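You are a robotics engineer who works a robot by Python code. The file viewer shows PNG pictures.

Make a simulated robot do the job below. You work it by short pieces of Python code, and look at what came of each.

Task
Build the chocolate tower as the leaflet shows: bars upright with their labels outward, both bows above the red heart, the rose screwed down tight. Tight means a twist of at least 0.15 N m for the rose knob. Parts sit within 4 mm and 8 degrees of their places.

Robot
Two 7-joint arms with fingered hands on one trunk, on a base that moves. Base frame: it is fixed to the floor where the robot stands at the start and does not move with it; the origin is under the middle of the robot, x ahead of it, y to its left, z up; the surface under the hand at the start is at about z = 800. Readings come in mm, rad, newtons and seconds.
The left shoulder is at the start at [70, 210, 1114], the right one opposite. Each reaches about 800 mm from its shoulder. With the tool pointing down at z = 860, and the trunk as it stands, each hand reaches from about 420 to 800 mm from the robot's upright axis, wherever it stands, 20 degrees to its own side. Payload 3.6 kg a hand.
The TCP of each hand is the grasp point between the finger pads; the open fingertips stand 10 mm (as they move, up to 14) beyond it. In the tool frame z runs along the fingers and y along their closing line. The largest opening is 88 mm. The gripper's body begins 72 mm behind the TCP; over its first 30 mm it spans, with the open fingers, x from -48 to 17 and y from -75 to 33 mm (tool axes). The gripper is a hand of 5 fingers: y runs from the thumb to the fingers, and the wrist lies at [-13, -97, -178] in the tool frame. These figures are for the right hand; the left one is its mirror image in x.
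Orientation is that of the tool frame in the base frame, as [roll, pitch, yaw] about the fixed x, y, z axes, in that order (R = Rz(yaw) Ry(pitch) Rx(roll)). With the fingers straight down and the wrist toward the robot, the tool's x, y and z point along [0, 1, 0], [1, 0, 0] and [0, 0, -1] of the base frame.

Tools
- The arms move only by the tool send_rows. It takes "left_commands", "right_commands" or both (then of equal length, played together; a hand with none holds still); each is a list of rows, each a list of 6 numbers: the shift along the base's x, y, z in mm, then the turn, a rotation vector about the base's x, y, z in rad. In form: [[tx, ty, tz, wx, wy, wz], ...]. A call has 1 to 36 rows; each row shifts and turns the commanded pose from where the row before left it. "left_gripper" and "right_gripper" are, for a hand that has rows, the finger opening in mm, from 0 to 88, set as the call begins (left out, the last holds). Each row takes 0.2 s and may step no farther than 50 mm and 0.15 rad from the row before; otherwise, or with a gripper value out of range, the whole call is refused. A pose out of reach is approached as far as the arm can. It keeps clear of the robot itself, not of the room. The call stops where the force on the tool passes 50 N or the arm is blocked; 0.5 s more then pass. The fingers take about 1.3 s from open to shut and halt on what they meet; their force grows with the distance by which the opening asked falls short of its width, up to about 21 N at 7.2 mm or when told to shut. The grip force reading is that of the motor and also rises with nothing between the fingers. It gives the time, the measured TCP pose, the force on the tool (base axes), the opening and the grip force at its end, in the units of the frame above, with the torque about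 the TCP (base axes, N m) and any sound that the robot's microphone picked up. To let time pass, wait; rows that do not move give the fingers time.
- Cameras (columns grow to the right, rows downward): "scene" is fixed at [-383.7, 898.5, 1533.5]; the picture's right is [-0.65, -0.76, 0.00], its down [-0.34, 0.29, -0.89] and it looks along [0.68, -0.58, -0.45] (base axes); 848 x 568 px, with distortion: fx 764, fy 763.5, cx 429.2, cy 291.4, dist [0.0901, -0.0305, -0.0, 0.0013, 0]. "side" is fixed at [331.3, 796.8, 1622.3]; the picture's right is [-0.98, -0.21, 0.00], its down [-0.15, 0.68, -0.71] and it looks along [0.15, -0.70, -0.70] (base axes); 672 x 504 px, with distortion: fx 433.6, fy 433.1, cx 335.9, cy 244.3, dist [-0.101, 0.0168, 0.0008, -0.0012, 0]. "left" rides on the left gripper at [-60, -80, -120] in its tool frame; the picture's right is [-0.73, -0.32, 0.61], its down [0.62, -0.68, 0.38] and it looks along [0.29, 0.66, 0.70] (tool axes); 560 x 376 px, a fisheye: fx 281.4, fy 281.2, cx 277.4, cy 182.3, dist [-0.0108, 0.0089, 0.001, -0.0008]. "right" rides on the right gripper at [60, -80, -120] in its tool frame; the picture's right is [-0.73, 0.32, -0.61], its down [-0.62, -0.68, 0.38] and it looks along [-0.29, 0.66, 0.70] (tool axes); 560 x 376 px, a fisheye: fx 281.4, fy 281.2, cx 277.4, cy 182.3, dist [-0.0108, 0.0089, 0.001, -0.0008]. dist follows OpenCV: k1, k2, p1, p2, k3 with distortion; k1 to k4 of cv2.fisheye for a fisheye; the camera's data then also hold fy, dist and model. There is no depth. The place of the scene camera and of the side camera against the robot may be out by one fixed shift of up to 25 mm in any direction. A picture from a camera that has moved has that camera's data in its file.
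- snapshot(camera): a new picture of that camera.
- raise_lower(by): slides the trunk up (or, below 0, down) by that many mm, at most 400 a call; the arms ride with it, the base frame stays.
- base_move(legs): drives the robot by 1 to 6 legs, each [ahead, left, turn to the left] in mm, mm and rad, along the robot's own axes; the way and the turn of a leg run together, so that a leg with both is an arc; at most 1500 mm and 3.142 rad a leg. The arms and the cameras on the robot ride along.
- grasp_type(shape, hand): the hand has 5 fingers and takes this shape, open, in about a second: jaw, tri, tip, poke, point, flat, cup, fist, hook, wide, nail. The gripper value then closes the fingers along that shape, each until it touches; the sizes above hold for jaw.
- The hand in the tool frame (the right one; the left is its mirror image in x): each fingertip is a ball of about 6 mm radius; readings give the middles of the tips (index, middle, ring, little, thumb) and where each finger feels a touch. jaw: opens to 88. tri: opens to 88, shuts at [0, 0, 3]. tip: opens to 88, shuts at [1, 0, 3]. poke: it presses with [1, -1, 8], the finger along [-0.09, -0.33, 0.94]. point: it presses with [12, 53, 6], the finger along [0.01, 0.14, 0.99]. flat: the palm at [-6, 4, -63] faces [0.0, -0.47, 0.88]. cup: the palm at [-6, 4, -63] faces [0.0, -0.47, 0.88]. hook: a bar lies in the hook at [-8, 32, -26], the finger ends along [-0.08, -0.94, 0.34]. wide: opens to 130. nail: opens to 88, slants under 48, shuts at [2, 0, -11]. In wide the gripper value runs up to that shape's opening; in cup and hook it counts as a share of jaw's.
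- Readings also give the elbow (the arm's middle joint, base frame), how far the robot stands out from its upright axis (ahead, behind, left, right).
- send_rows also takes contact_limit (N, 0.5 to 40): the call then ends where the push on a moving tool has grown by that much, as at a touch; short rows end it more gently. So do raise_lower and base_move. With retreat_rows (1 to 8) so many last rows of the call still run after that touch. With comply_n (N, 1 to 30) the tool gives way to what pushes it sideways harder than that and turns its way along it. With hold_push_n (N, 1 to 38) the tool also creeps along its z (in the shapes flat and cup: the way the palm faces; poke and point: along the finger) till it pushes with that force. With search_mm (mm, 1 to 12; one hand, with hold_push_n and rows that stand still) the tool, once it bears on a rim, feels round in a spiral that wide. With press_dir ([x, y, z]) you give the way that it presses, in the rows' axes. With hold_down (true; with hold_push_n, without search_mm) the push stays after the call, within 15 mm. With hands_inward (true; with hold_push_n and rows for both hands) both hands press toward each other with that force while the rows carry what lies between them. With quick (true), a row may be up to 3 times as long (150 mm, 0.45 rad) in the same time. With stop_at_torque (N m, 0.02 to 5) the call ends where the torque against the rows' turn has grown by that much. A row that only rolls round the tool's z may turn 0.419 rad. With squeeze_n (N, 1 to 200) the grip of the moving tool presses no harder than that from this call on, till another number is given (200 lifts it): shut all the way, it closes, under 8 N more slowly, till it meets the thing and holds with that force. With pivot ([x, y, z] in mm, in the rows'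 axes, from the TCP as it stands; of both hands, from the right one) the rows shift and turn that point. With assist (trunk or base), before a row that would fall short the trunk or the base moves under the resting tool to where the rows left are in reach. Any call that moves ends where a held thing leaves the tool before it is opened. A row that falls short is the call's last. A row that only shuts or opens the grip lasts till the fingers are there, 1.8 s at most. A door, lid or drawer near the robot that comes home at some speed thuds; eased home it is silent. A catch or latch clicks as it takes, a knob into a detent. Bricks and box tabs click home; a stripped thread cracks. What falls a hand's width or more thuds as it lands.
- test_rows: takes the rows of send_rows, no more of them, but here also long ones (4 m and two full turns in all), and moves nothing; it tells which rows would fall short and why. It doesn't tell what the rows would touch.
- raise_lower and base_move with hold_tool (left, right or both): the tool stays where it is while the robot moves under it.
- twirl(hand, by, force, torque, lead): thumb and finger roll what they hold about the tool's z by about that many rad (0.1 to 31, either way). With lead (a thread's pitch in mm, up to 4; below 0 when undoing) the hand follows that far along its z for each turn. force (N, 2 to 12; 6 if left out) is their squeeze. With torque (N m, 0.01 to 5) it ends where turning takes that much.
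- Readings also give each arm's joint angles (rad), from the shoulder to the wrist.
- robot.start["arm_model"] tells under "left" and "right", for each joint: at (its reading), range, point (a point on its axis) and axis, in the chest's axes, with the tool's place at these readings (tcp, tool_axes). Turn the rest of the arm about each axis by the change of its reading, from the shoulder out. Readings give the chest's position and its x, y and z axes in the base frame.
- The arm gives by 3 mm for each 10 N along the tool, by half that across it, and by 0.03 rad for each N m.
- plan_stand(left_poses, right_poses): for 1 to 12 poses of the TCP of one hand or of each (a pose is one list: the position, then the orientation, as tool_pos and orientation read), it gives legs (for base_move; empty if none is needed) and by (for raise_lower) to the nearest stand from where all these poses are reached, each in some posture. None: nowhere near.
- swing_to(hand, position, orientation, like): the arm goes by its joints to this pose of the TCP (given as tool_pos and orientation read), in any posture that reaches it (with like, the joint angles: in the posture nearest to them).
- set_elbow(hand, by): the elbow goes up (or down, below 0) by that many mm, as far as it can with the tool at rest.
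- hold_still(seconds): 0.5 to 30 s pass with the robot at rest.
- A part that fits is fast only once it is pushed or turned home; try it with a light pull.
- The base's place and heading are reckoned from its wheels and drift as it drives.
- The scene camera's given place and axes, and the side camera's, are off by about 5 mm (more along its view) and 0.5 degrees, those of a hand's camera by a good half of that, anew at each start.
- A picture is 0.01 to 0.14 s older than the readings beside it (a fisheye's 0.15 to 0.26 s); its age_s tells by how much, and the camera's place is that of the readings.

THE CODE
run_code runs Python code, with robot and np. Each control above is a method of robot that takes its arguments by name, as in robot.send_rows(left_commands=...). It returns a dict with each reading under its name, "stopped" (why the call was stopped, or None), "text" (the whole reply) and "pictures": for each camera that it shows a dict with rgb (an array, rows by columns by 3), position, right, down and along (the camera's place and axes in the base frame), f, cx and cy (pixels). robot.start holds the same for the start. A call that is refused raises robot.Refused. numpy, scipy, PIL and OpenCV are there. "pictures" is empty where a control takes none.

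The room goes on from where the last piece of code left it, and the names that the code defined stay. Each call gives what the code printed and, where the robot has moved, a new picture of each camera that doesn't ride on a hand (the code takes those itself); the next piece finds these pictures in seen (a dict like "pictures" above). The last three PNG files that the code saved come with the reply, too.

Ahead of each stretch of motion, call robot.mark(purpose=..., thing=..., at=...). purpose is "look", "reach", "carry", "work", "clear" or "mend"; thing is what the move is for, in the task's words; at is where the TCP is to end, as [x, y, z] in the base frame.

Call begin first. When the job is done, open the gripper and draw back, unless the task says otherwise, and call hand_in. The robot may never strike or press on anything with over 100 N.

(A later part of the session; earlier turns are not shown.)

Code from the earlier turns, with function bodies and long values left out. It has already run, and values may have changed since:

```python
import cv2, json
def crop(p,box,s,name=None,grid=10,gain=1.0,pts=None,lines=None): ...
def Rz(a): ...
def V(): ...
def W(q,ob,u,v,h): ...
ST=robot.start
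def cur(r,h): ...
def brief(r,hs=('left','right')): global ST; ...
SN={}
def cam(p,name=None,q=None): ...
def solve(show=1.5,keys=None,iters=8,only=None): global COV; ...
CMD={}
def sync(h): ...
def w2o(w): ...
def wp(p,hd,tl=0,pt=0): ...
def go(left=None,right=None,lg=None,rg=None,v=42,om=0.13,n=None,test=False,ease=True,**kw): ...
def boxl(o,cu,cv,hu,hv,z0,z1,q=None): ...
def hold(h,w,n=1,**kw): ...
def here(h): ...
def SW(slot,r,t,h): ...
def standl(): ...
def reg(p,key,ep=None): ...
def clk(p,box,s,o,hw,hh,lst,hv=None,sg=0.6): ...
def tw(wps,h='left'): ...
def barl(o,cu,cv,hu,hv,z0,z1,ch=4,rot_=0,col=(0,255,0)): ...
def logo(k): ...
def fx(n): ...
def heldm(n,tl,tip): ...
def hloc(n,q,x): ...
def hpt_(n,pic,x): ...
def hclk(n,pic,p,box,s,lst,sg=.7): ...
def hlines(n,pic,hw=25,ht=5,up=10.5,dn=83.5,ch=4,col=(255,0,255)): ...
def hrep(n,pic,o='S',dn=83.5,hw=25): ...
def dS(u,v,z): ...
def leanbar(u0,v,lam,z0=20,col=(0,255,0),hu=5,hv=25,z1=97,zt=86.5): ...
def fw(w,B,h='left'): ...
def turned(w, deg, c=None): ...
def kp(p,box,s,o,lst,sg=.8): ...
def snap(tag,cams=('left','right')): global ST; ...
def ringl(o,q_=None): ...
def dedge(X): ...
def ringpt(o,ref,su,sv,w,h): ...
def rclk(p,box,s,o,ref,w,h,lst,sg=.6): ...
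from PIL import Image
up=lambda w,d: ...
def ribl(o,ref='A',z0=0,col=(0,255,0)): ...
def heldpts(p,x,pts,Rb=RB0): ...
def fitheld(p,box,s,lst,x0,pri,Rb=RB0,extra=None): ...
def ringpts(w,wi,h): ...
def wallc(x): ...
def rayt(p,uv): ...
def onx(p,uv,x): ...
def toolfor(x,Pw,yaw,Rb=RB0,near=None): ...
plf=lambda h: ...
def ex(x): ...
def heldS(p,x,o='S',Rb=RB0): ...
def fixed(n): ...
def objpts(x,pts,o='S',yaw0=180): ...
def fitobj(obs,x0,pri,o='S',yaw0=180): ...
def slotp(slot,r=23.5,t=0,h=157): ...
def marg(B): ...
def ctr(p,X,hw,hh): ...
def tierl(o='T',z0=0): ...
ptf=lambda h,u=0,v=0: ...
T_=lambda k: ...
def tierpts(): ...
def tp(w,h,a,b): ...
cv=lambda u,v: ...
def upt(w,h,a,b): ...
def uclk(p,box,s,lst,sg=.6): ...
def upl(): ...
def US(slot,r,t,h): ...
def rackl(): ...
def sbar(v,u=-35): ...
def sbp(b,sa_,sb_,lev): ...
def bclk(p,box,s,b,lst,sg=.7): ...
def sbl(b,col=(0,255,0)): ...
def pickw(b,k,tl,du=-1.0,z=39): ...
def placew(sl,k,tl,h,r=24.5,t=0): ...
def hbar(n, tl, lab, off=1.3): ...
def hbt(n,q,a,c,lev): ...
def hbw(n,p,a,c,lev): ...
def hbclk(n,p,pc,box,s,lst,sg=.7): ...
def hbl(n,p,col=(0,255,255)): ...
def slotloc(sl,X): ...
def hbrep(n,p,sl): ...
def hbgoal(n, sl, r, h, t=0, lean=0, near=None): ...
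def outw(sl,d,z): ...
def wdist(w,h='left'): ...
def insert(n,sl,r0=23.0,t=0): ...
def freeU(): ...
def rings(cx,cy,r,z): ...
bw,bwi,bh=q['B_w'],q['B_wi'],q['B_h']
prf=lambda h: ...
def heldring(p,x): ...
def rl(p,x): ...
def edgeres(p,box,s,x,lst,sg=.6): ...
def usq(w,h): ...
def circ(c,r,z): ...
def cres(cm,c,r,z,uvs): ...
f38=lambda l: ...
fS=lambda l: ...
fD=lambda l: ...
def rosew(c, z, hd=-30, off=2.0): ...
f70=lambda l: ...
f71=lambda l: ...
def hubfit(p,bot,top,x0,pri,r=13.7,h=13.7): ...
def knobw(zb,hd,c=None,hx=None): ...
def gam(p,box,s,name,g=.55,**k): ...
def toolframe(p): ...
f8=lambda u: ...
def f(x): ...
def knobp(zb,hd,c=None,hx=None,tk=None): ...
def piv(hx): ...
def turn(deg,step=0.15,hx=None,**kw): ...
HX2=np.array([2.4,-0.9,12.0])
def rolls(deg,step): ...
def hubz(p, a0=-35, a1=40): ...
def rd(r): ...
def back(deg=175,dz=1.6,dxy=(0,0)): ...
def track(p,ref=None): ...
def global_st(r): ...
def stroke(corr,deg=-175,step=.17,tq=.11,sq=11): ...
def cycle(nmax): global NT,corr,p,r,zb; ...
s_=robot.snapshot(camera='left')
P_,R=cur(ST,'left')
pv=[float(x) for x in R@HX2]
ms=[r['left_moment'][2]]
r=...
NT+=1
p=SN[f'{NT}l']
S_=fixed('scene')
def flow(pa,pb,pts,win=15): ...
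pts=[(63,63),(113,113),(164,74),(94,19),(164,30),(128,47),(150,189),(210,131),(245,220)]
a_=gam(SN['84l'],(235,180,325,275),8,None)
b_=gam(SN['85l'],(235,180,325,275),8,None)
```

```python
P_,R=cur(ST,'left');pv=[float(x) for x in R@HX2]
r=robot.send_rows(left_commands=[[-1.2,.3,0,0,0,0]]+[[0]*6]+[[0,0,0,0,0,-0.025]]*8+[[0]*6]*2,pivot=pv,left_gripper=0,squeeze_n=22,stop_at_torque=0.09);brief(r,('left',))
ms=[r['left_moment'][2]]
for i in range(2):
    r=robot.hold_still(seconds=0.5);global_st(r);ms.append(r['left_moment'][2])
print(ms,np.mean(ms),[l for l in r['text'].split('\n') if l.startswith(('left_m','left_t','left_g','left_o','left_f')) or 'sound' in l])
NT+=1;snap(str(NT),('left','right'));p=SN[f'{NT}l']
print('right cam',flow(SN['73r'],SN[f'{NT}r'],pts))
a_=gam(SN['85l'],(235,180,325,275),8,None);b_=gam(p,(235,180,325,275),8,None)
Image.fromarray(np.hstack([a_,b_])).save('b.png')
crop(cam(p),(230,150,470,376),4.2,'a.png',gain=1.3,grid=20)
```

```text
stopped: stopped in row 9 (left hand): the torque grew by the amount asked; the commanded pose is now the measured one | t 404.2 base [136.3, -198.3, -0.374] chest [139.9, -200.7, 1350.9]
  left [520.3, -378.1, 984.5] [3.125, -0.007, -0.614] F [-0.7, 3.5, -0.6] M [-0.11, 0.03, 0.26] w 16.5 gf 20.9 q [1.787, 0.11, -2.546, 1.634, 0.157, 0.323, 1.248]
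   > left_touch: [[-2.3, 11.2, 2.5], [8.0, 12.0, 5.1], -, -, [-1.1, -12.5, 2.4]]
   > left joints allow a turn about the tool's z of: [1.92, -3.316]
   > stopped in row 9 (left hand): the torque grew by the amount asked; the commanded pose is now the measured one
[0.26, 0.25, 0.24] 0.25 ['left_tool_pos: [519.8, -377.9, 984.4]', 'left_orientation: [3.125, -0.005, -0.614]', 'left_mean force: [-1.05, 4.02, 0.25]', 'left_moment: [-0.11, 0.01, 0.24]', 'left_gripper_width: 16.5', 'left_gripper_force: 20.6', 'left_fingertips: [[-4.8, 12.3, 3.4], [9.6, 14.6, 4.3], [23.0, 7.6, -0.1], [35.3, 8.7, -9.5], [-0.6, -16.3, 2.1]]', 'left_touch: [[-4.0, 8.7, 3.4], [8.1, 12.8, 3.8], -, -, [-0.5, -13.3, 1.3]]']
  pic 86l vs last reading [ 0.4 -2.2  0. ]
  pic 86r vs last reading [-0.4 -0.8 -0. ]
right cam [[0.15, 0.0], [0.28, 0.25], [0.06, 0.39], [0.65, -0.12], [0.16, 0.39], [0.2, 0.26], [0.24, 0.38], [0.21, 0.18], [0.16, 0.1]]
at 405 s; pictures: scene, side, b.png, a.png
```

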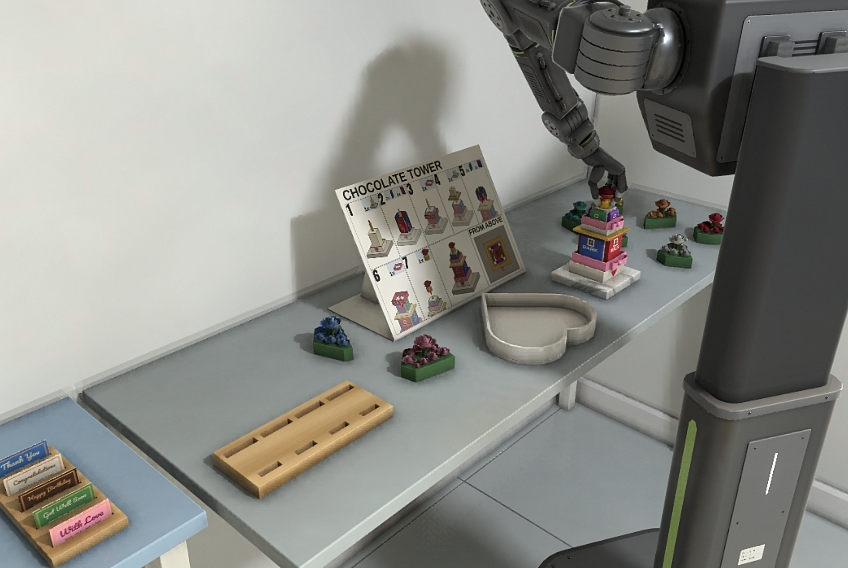

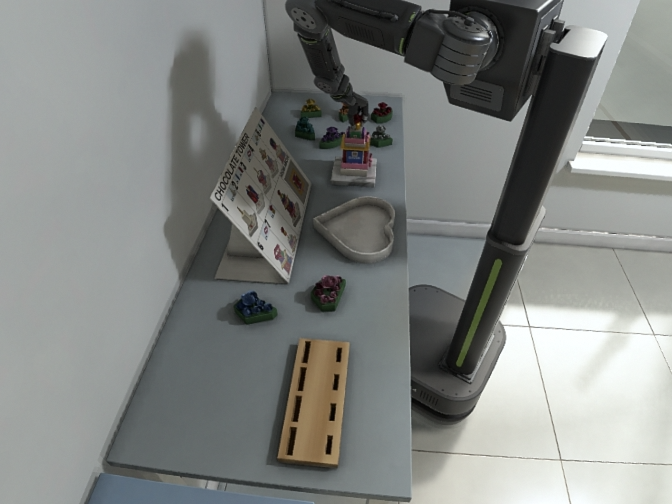

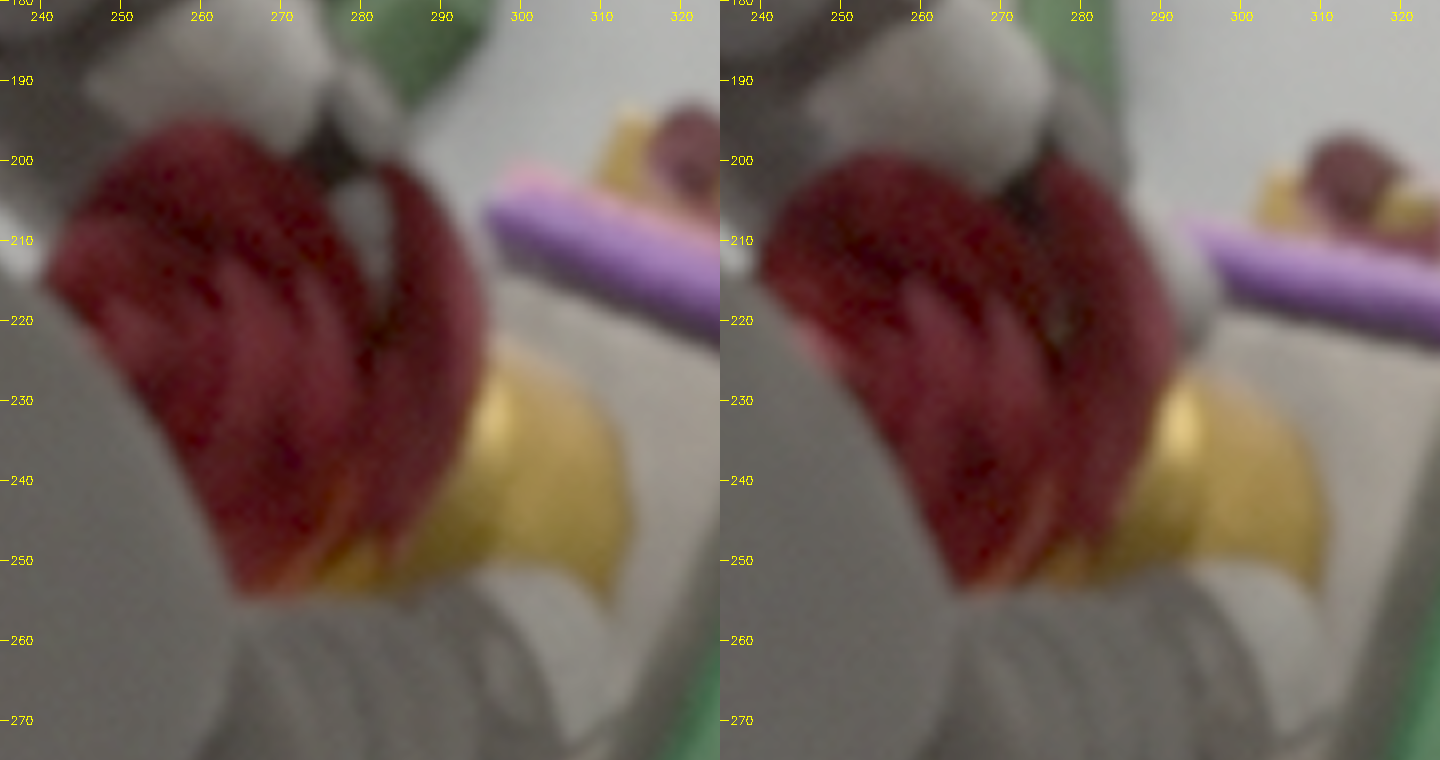

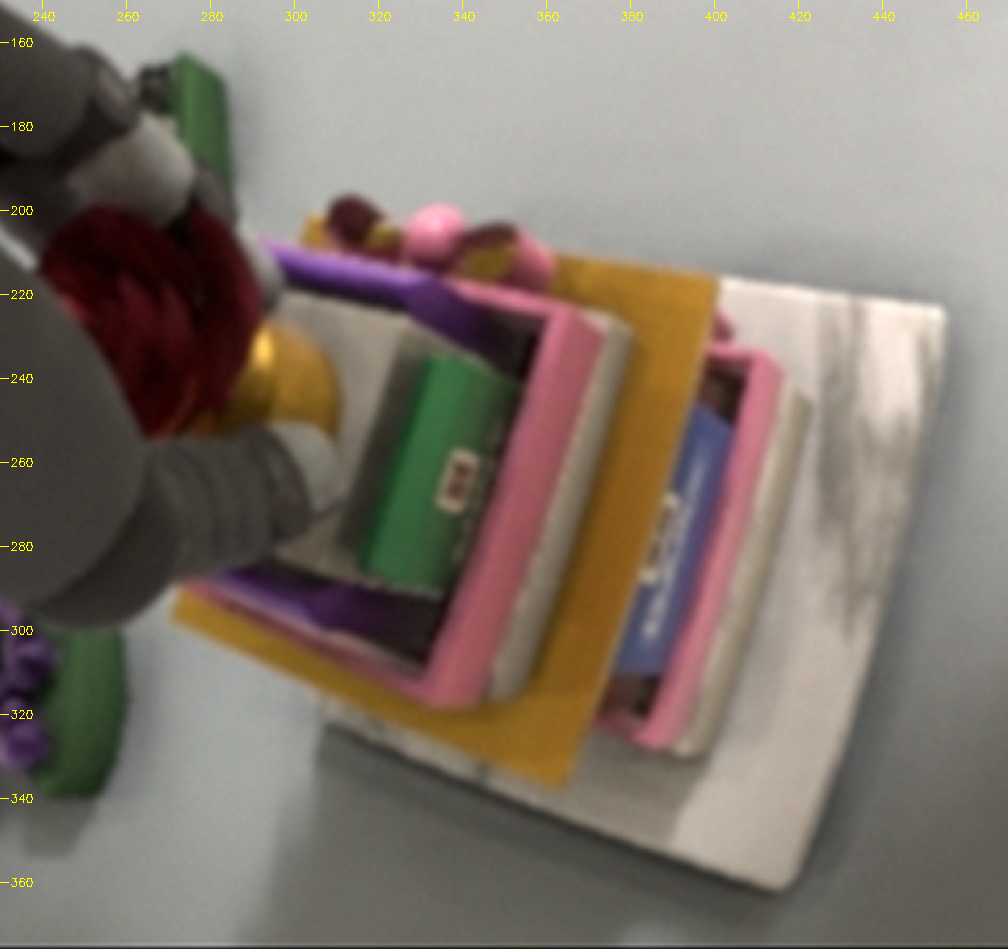

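```python
CMD['left'][3]=-125;sync('left');w0=here('left');print(w0.round(1))
w1=wp((w0[0]+.5,w0[1]-2,w0[2]+30),w0[3]);w2=wp((w0[0],w0[1]+2,1046),w0[3]);w3=wp((520,-275,1078),-118)
T=go(left=[w1,w2,w3],v=22,test=True)
rows=[[0]*6]*2+T['left'][0]
assert 'fall short' not in robot.test_rows(left_commands=rows)['text']
robot.mark(purpose='clear',thing='rose knob',at=[float(x) for x in w2o(w3)[:3]])
r=robot.send_rows(left_commands=rows,left_gripper=72,squeeze_n=200);brief(r,('left',));sync('left')
NT+=1;snap(str(NT),('left','right'));p=SN[f'{NT}l'];print(NT)
crop(cam(p),(0,0,560,376),2,'a.png',gain=1.2,grid=50)
S_=fixed('scene');crop(cam(S_),(545,170,655,305),7,'b.png',gain=1.2,grid=20)
D_=fixed('side');crop(cam(D_),(320,105,395,195),10,'c.png',gain=1.5,grid=20)
```

```text
[ 5.166e+02 -3.836e+02  9.844e+02 -1.261e+02  3.000e-01 -1.000e+00]
test 11 rows: ['every row is in reach']
stopped: None | t 410.0 base [136.3, -198.3, -0.374] chest [138.6, -202.3, 1351.7]
  left [521.0, -271.9, 1079.1] [3.141, 0.0, -0.477] F [0.4, 0.3, -0.2] M [0.01, 0.01, 0.02] w 72.1 gf 0.0 q [2.091, 0.541, -2.564, 2.094, -0.468, 0.281, 1.838]
   > left joints allow a turn about the tool's z of: [5.76, 0.0]
  pic 87l vs last reading [0.6 0.9 1.2]
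  pic 87r vs last reading [-0.3 -0.7 -0.1]
87
at 410 s; pictures: scene, side, a.png, b.png, c.png
```

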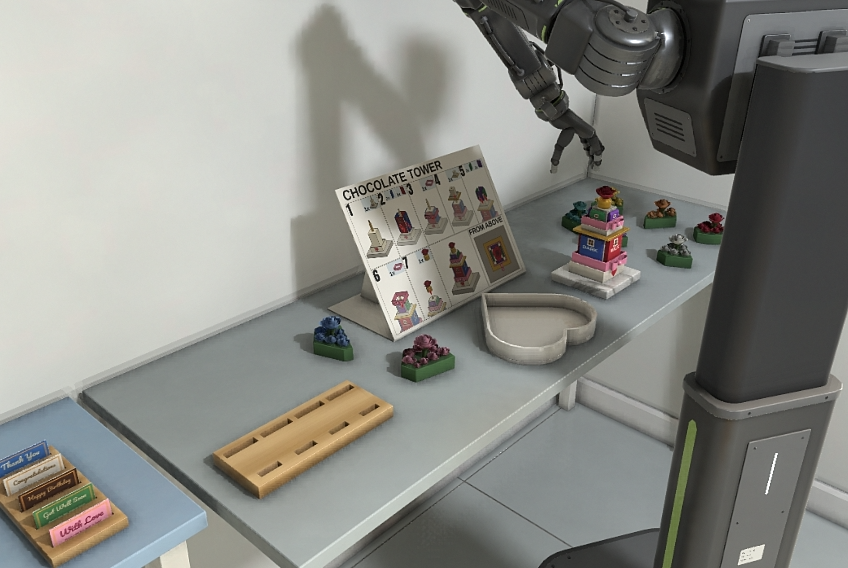

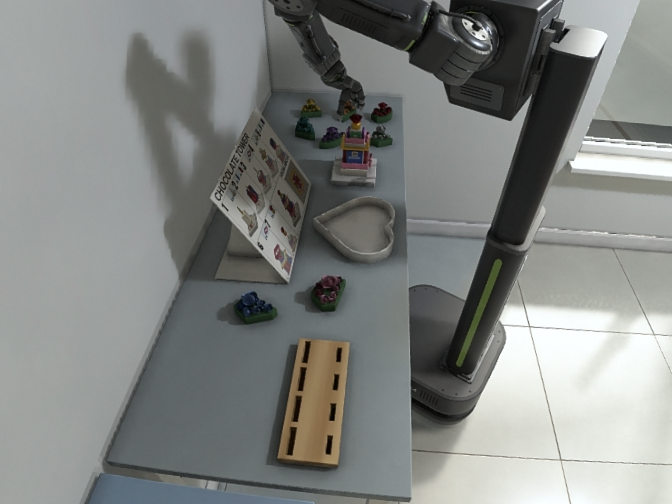

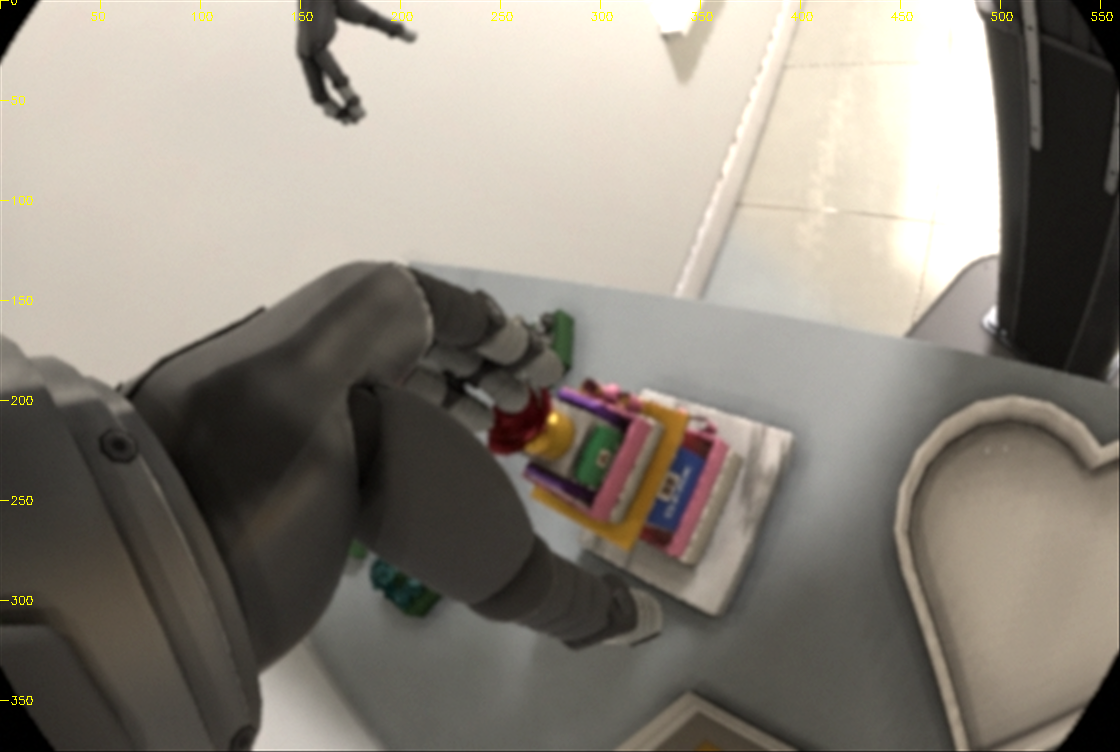

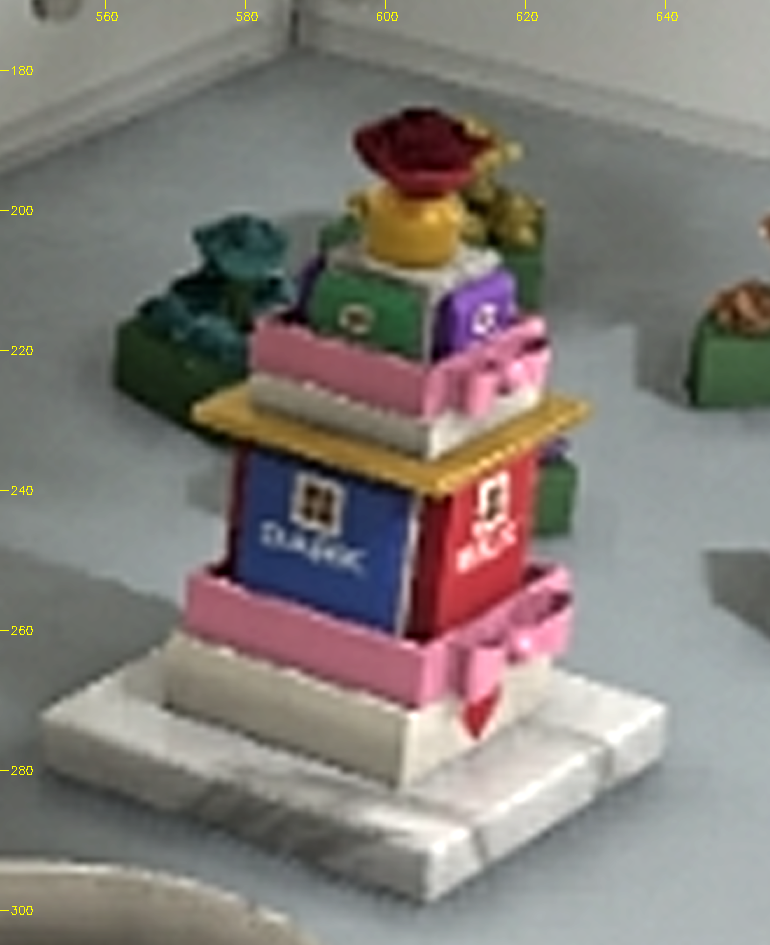

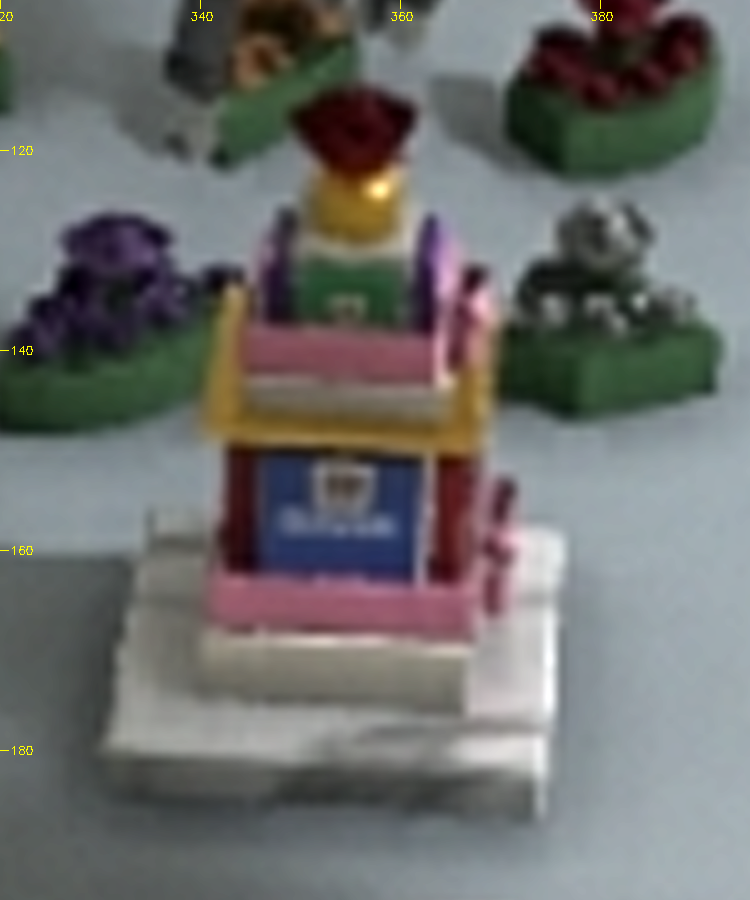

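```python
pl_,pr_=SN['87l'],SN['87r']
clk(pl_,(0,0),2,'S','pl','ph',[(-1,1,794,433),(1,1,716,615)],sg=.8)
clk(pr_,(50,0),5.5,'S','pl','ph',[(-1,1,785-715,341),(-1,-1,1058-715,607),(1,-1,1340-715,398)],sg=.8)
solve(show=3.3);q=V()
print({k:round(v,2) for k,v in q.items() if k.startswith(('A_','K_','S_','U_'))})
def ideal():
    L=[]
    zu=q['U_z']
    for a in(0,90,180,270):
        Rr=Rz(np.radians(a))
        # small bars: outer face outline; big bars: outer face outline
        L.append((np.array([W(q,'S',*(Rr@np.array(t,float))) for t in[(27,-15.5,zu+29),(27,-15.5,zu+42),(27,15.5,zu+42),(27,15.5,zu+29)]]),(255,255,0)))
        L.append((np.array([W(q,'S',*(Rr@np.array(t,float))) for t in[(37.7,-25,66),(37.7,-25,112),(37.7,25,112),(37.7,25,66)]]),(0,255,255)))
    L+=boxl('S',0,0,bw,bw,zu+14.5,zu+14.5+bh)+boxl('S',0,0,43.3,43.3,zu+2.4,zu+2.4)[:1]+boxl('S',0,0,q['A_w'],q['A_w'],q['S_wh'],q['S_wh']+q['A_h'])
    return L
crop(cam(pl_),(235,180,405,315),6,'a.png',gain=1.3,grid=20,lines=ideal())
crop(cam(pr_),(50,0,180,125),7.5,'b.png',gain=1.3,grid=20,lines=ideal())
crop(cam(SN['76l']),(260,180,470,376),5,'c.png',gain=1.3,grid=20,lines=ideal())
print('stand/tier flow since before the rose',flow(SN['73r'],pr_,pts))
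```

```text
{'K_x': 452.29, 'K_y': 399.76, 'K_a': 0.12, 'K_hu': 54.92, 'K_hv': 129.71, 'K_h': 19.61, 'S_x': 520.85, 'S_y': -387.17, 'S_a': 0.12, 'S_pl': 69.59, 'S_ph': 19.7, 'S_w': 41.86, 'S_wh': 46.37, 'S_c': 26.81, 'S_ch': 117.23, 'S_sh': 165.14, 'S_tip': 180.59, 'A_x': 703.88, 'A_y': -411.57, 'A_a': -0.24, 'A_w': 41.68, 'A_h': 18.59, 'S_r': 4.58, 'S_wi': 38.63, 'A_wi': 38.25, 'U_x': 520.61, 'U_y': -387.32, 'U_a': 0.11, 'U_z': 118.18}
stand/tier flow since before the rose [[0.31, 0.3], [0.31, 0.47], [0.25, 0.45], [0.1, 0.43], [0.32, 0.36], [0.07, 0.45], [0.49, 0.56], [0.31, 0.29], [0.1, 0.4]]
at 410 s; pictures: a.png, b.png, c.png
```

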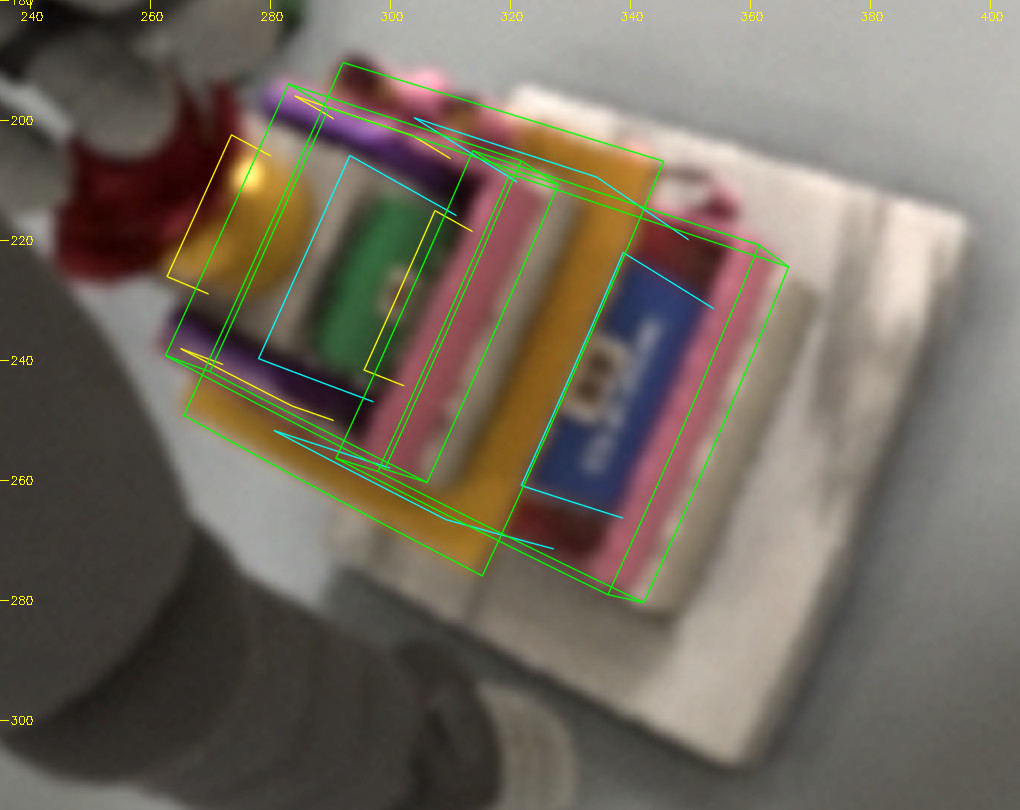

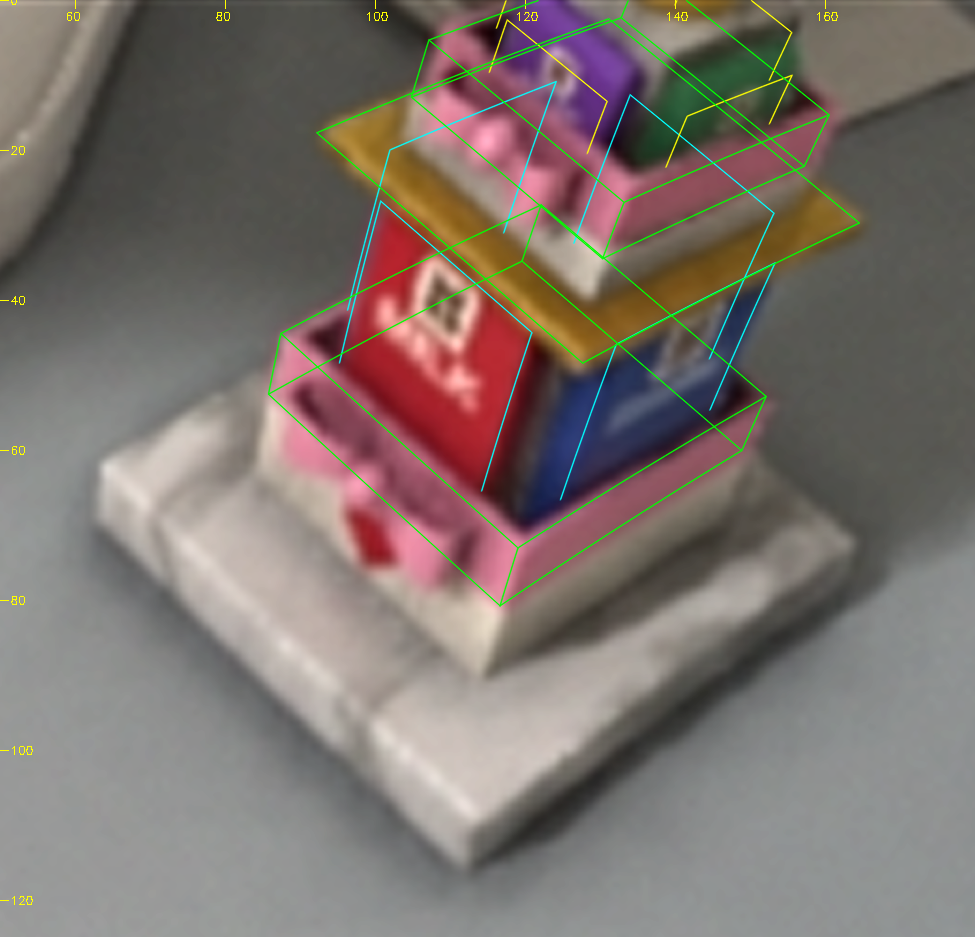

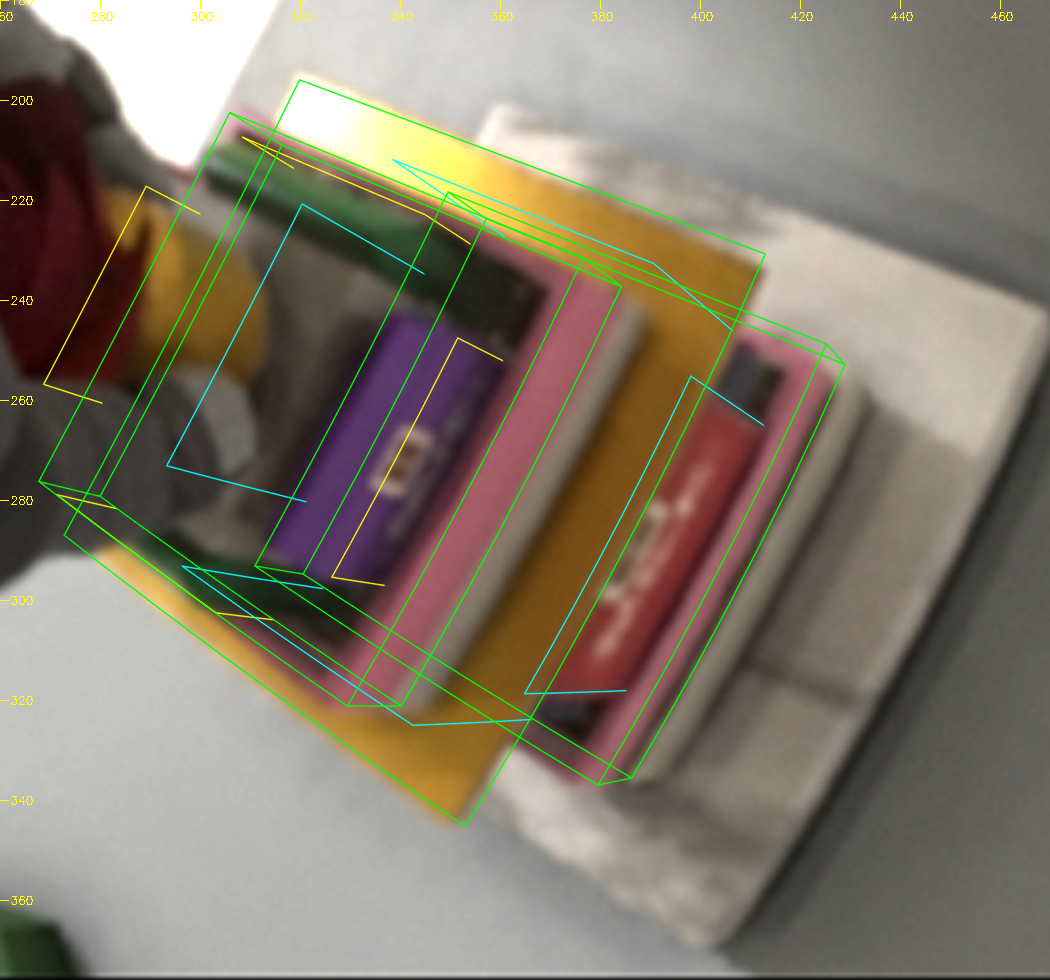

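Request:
hand_in()

```text
Handed in.
```

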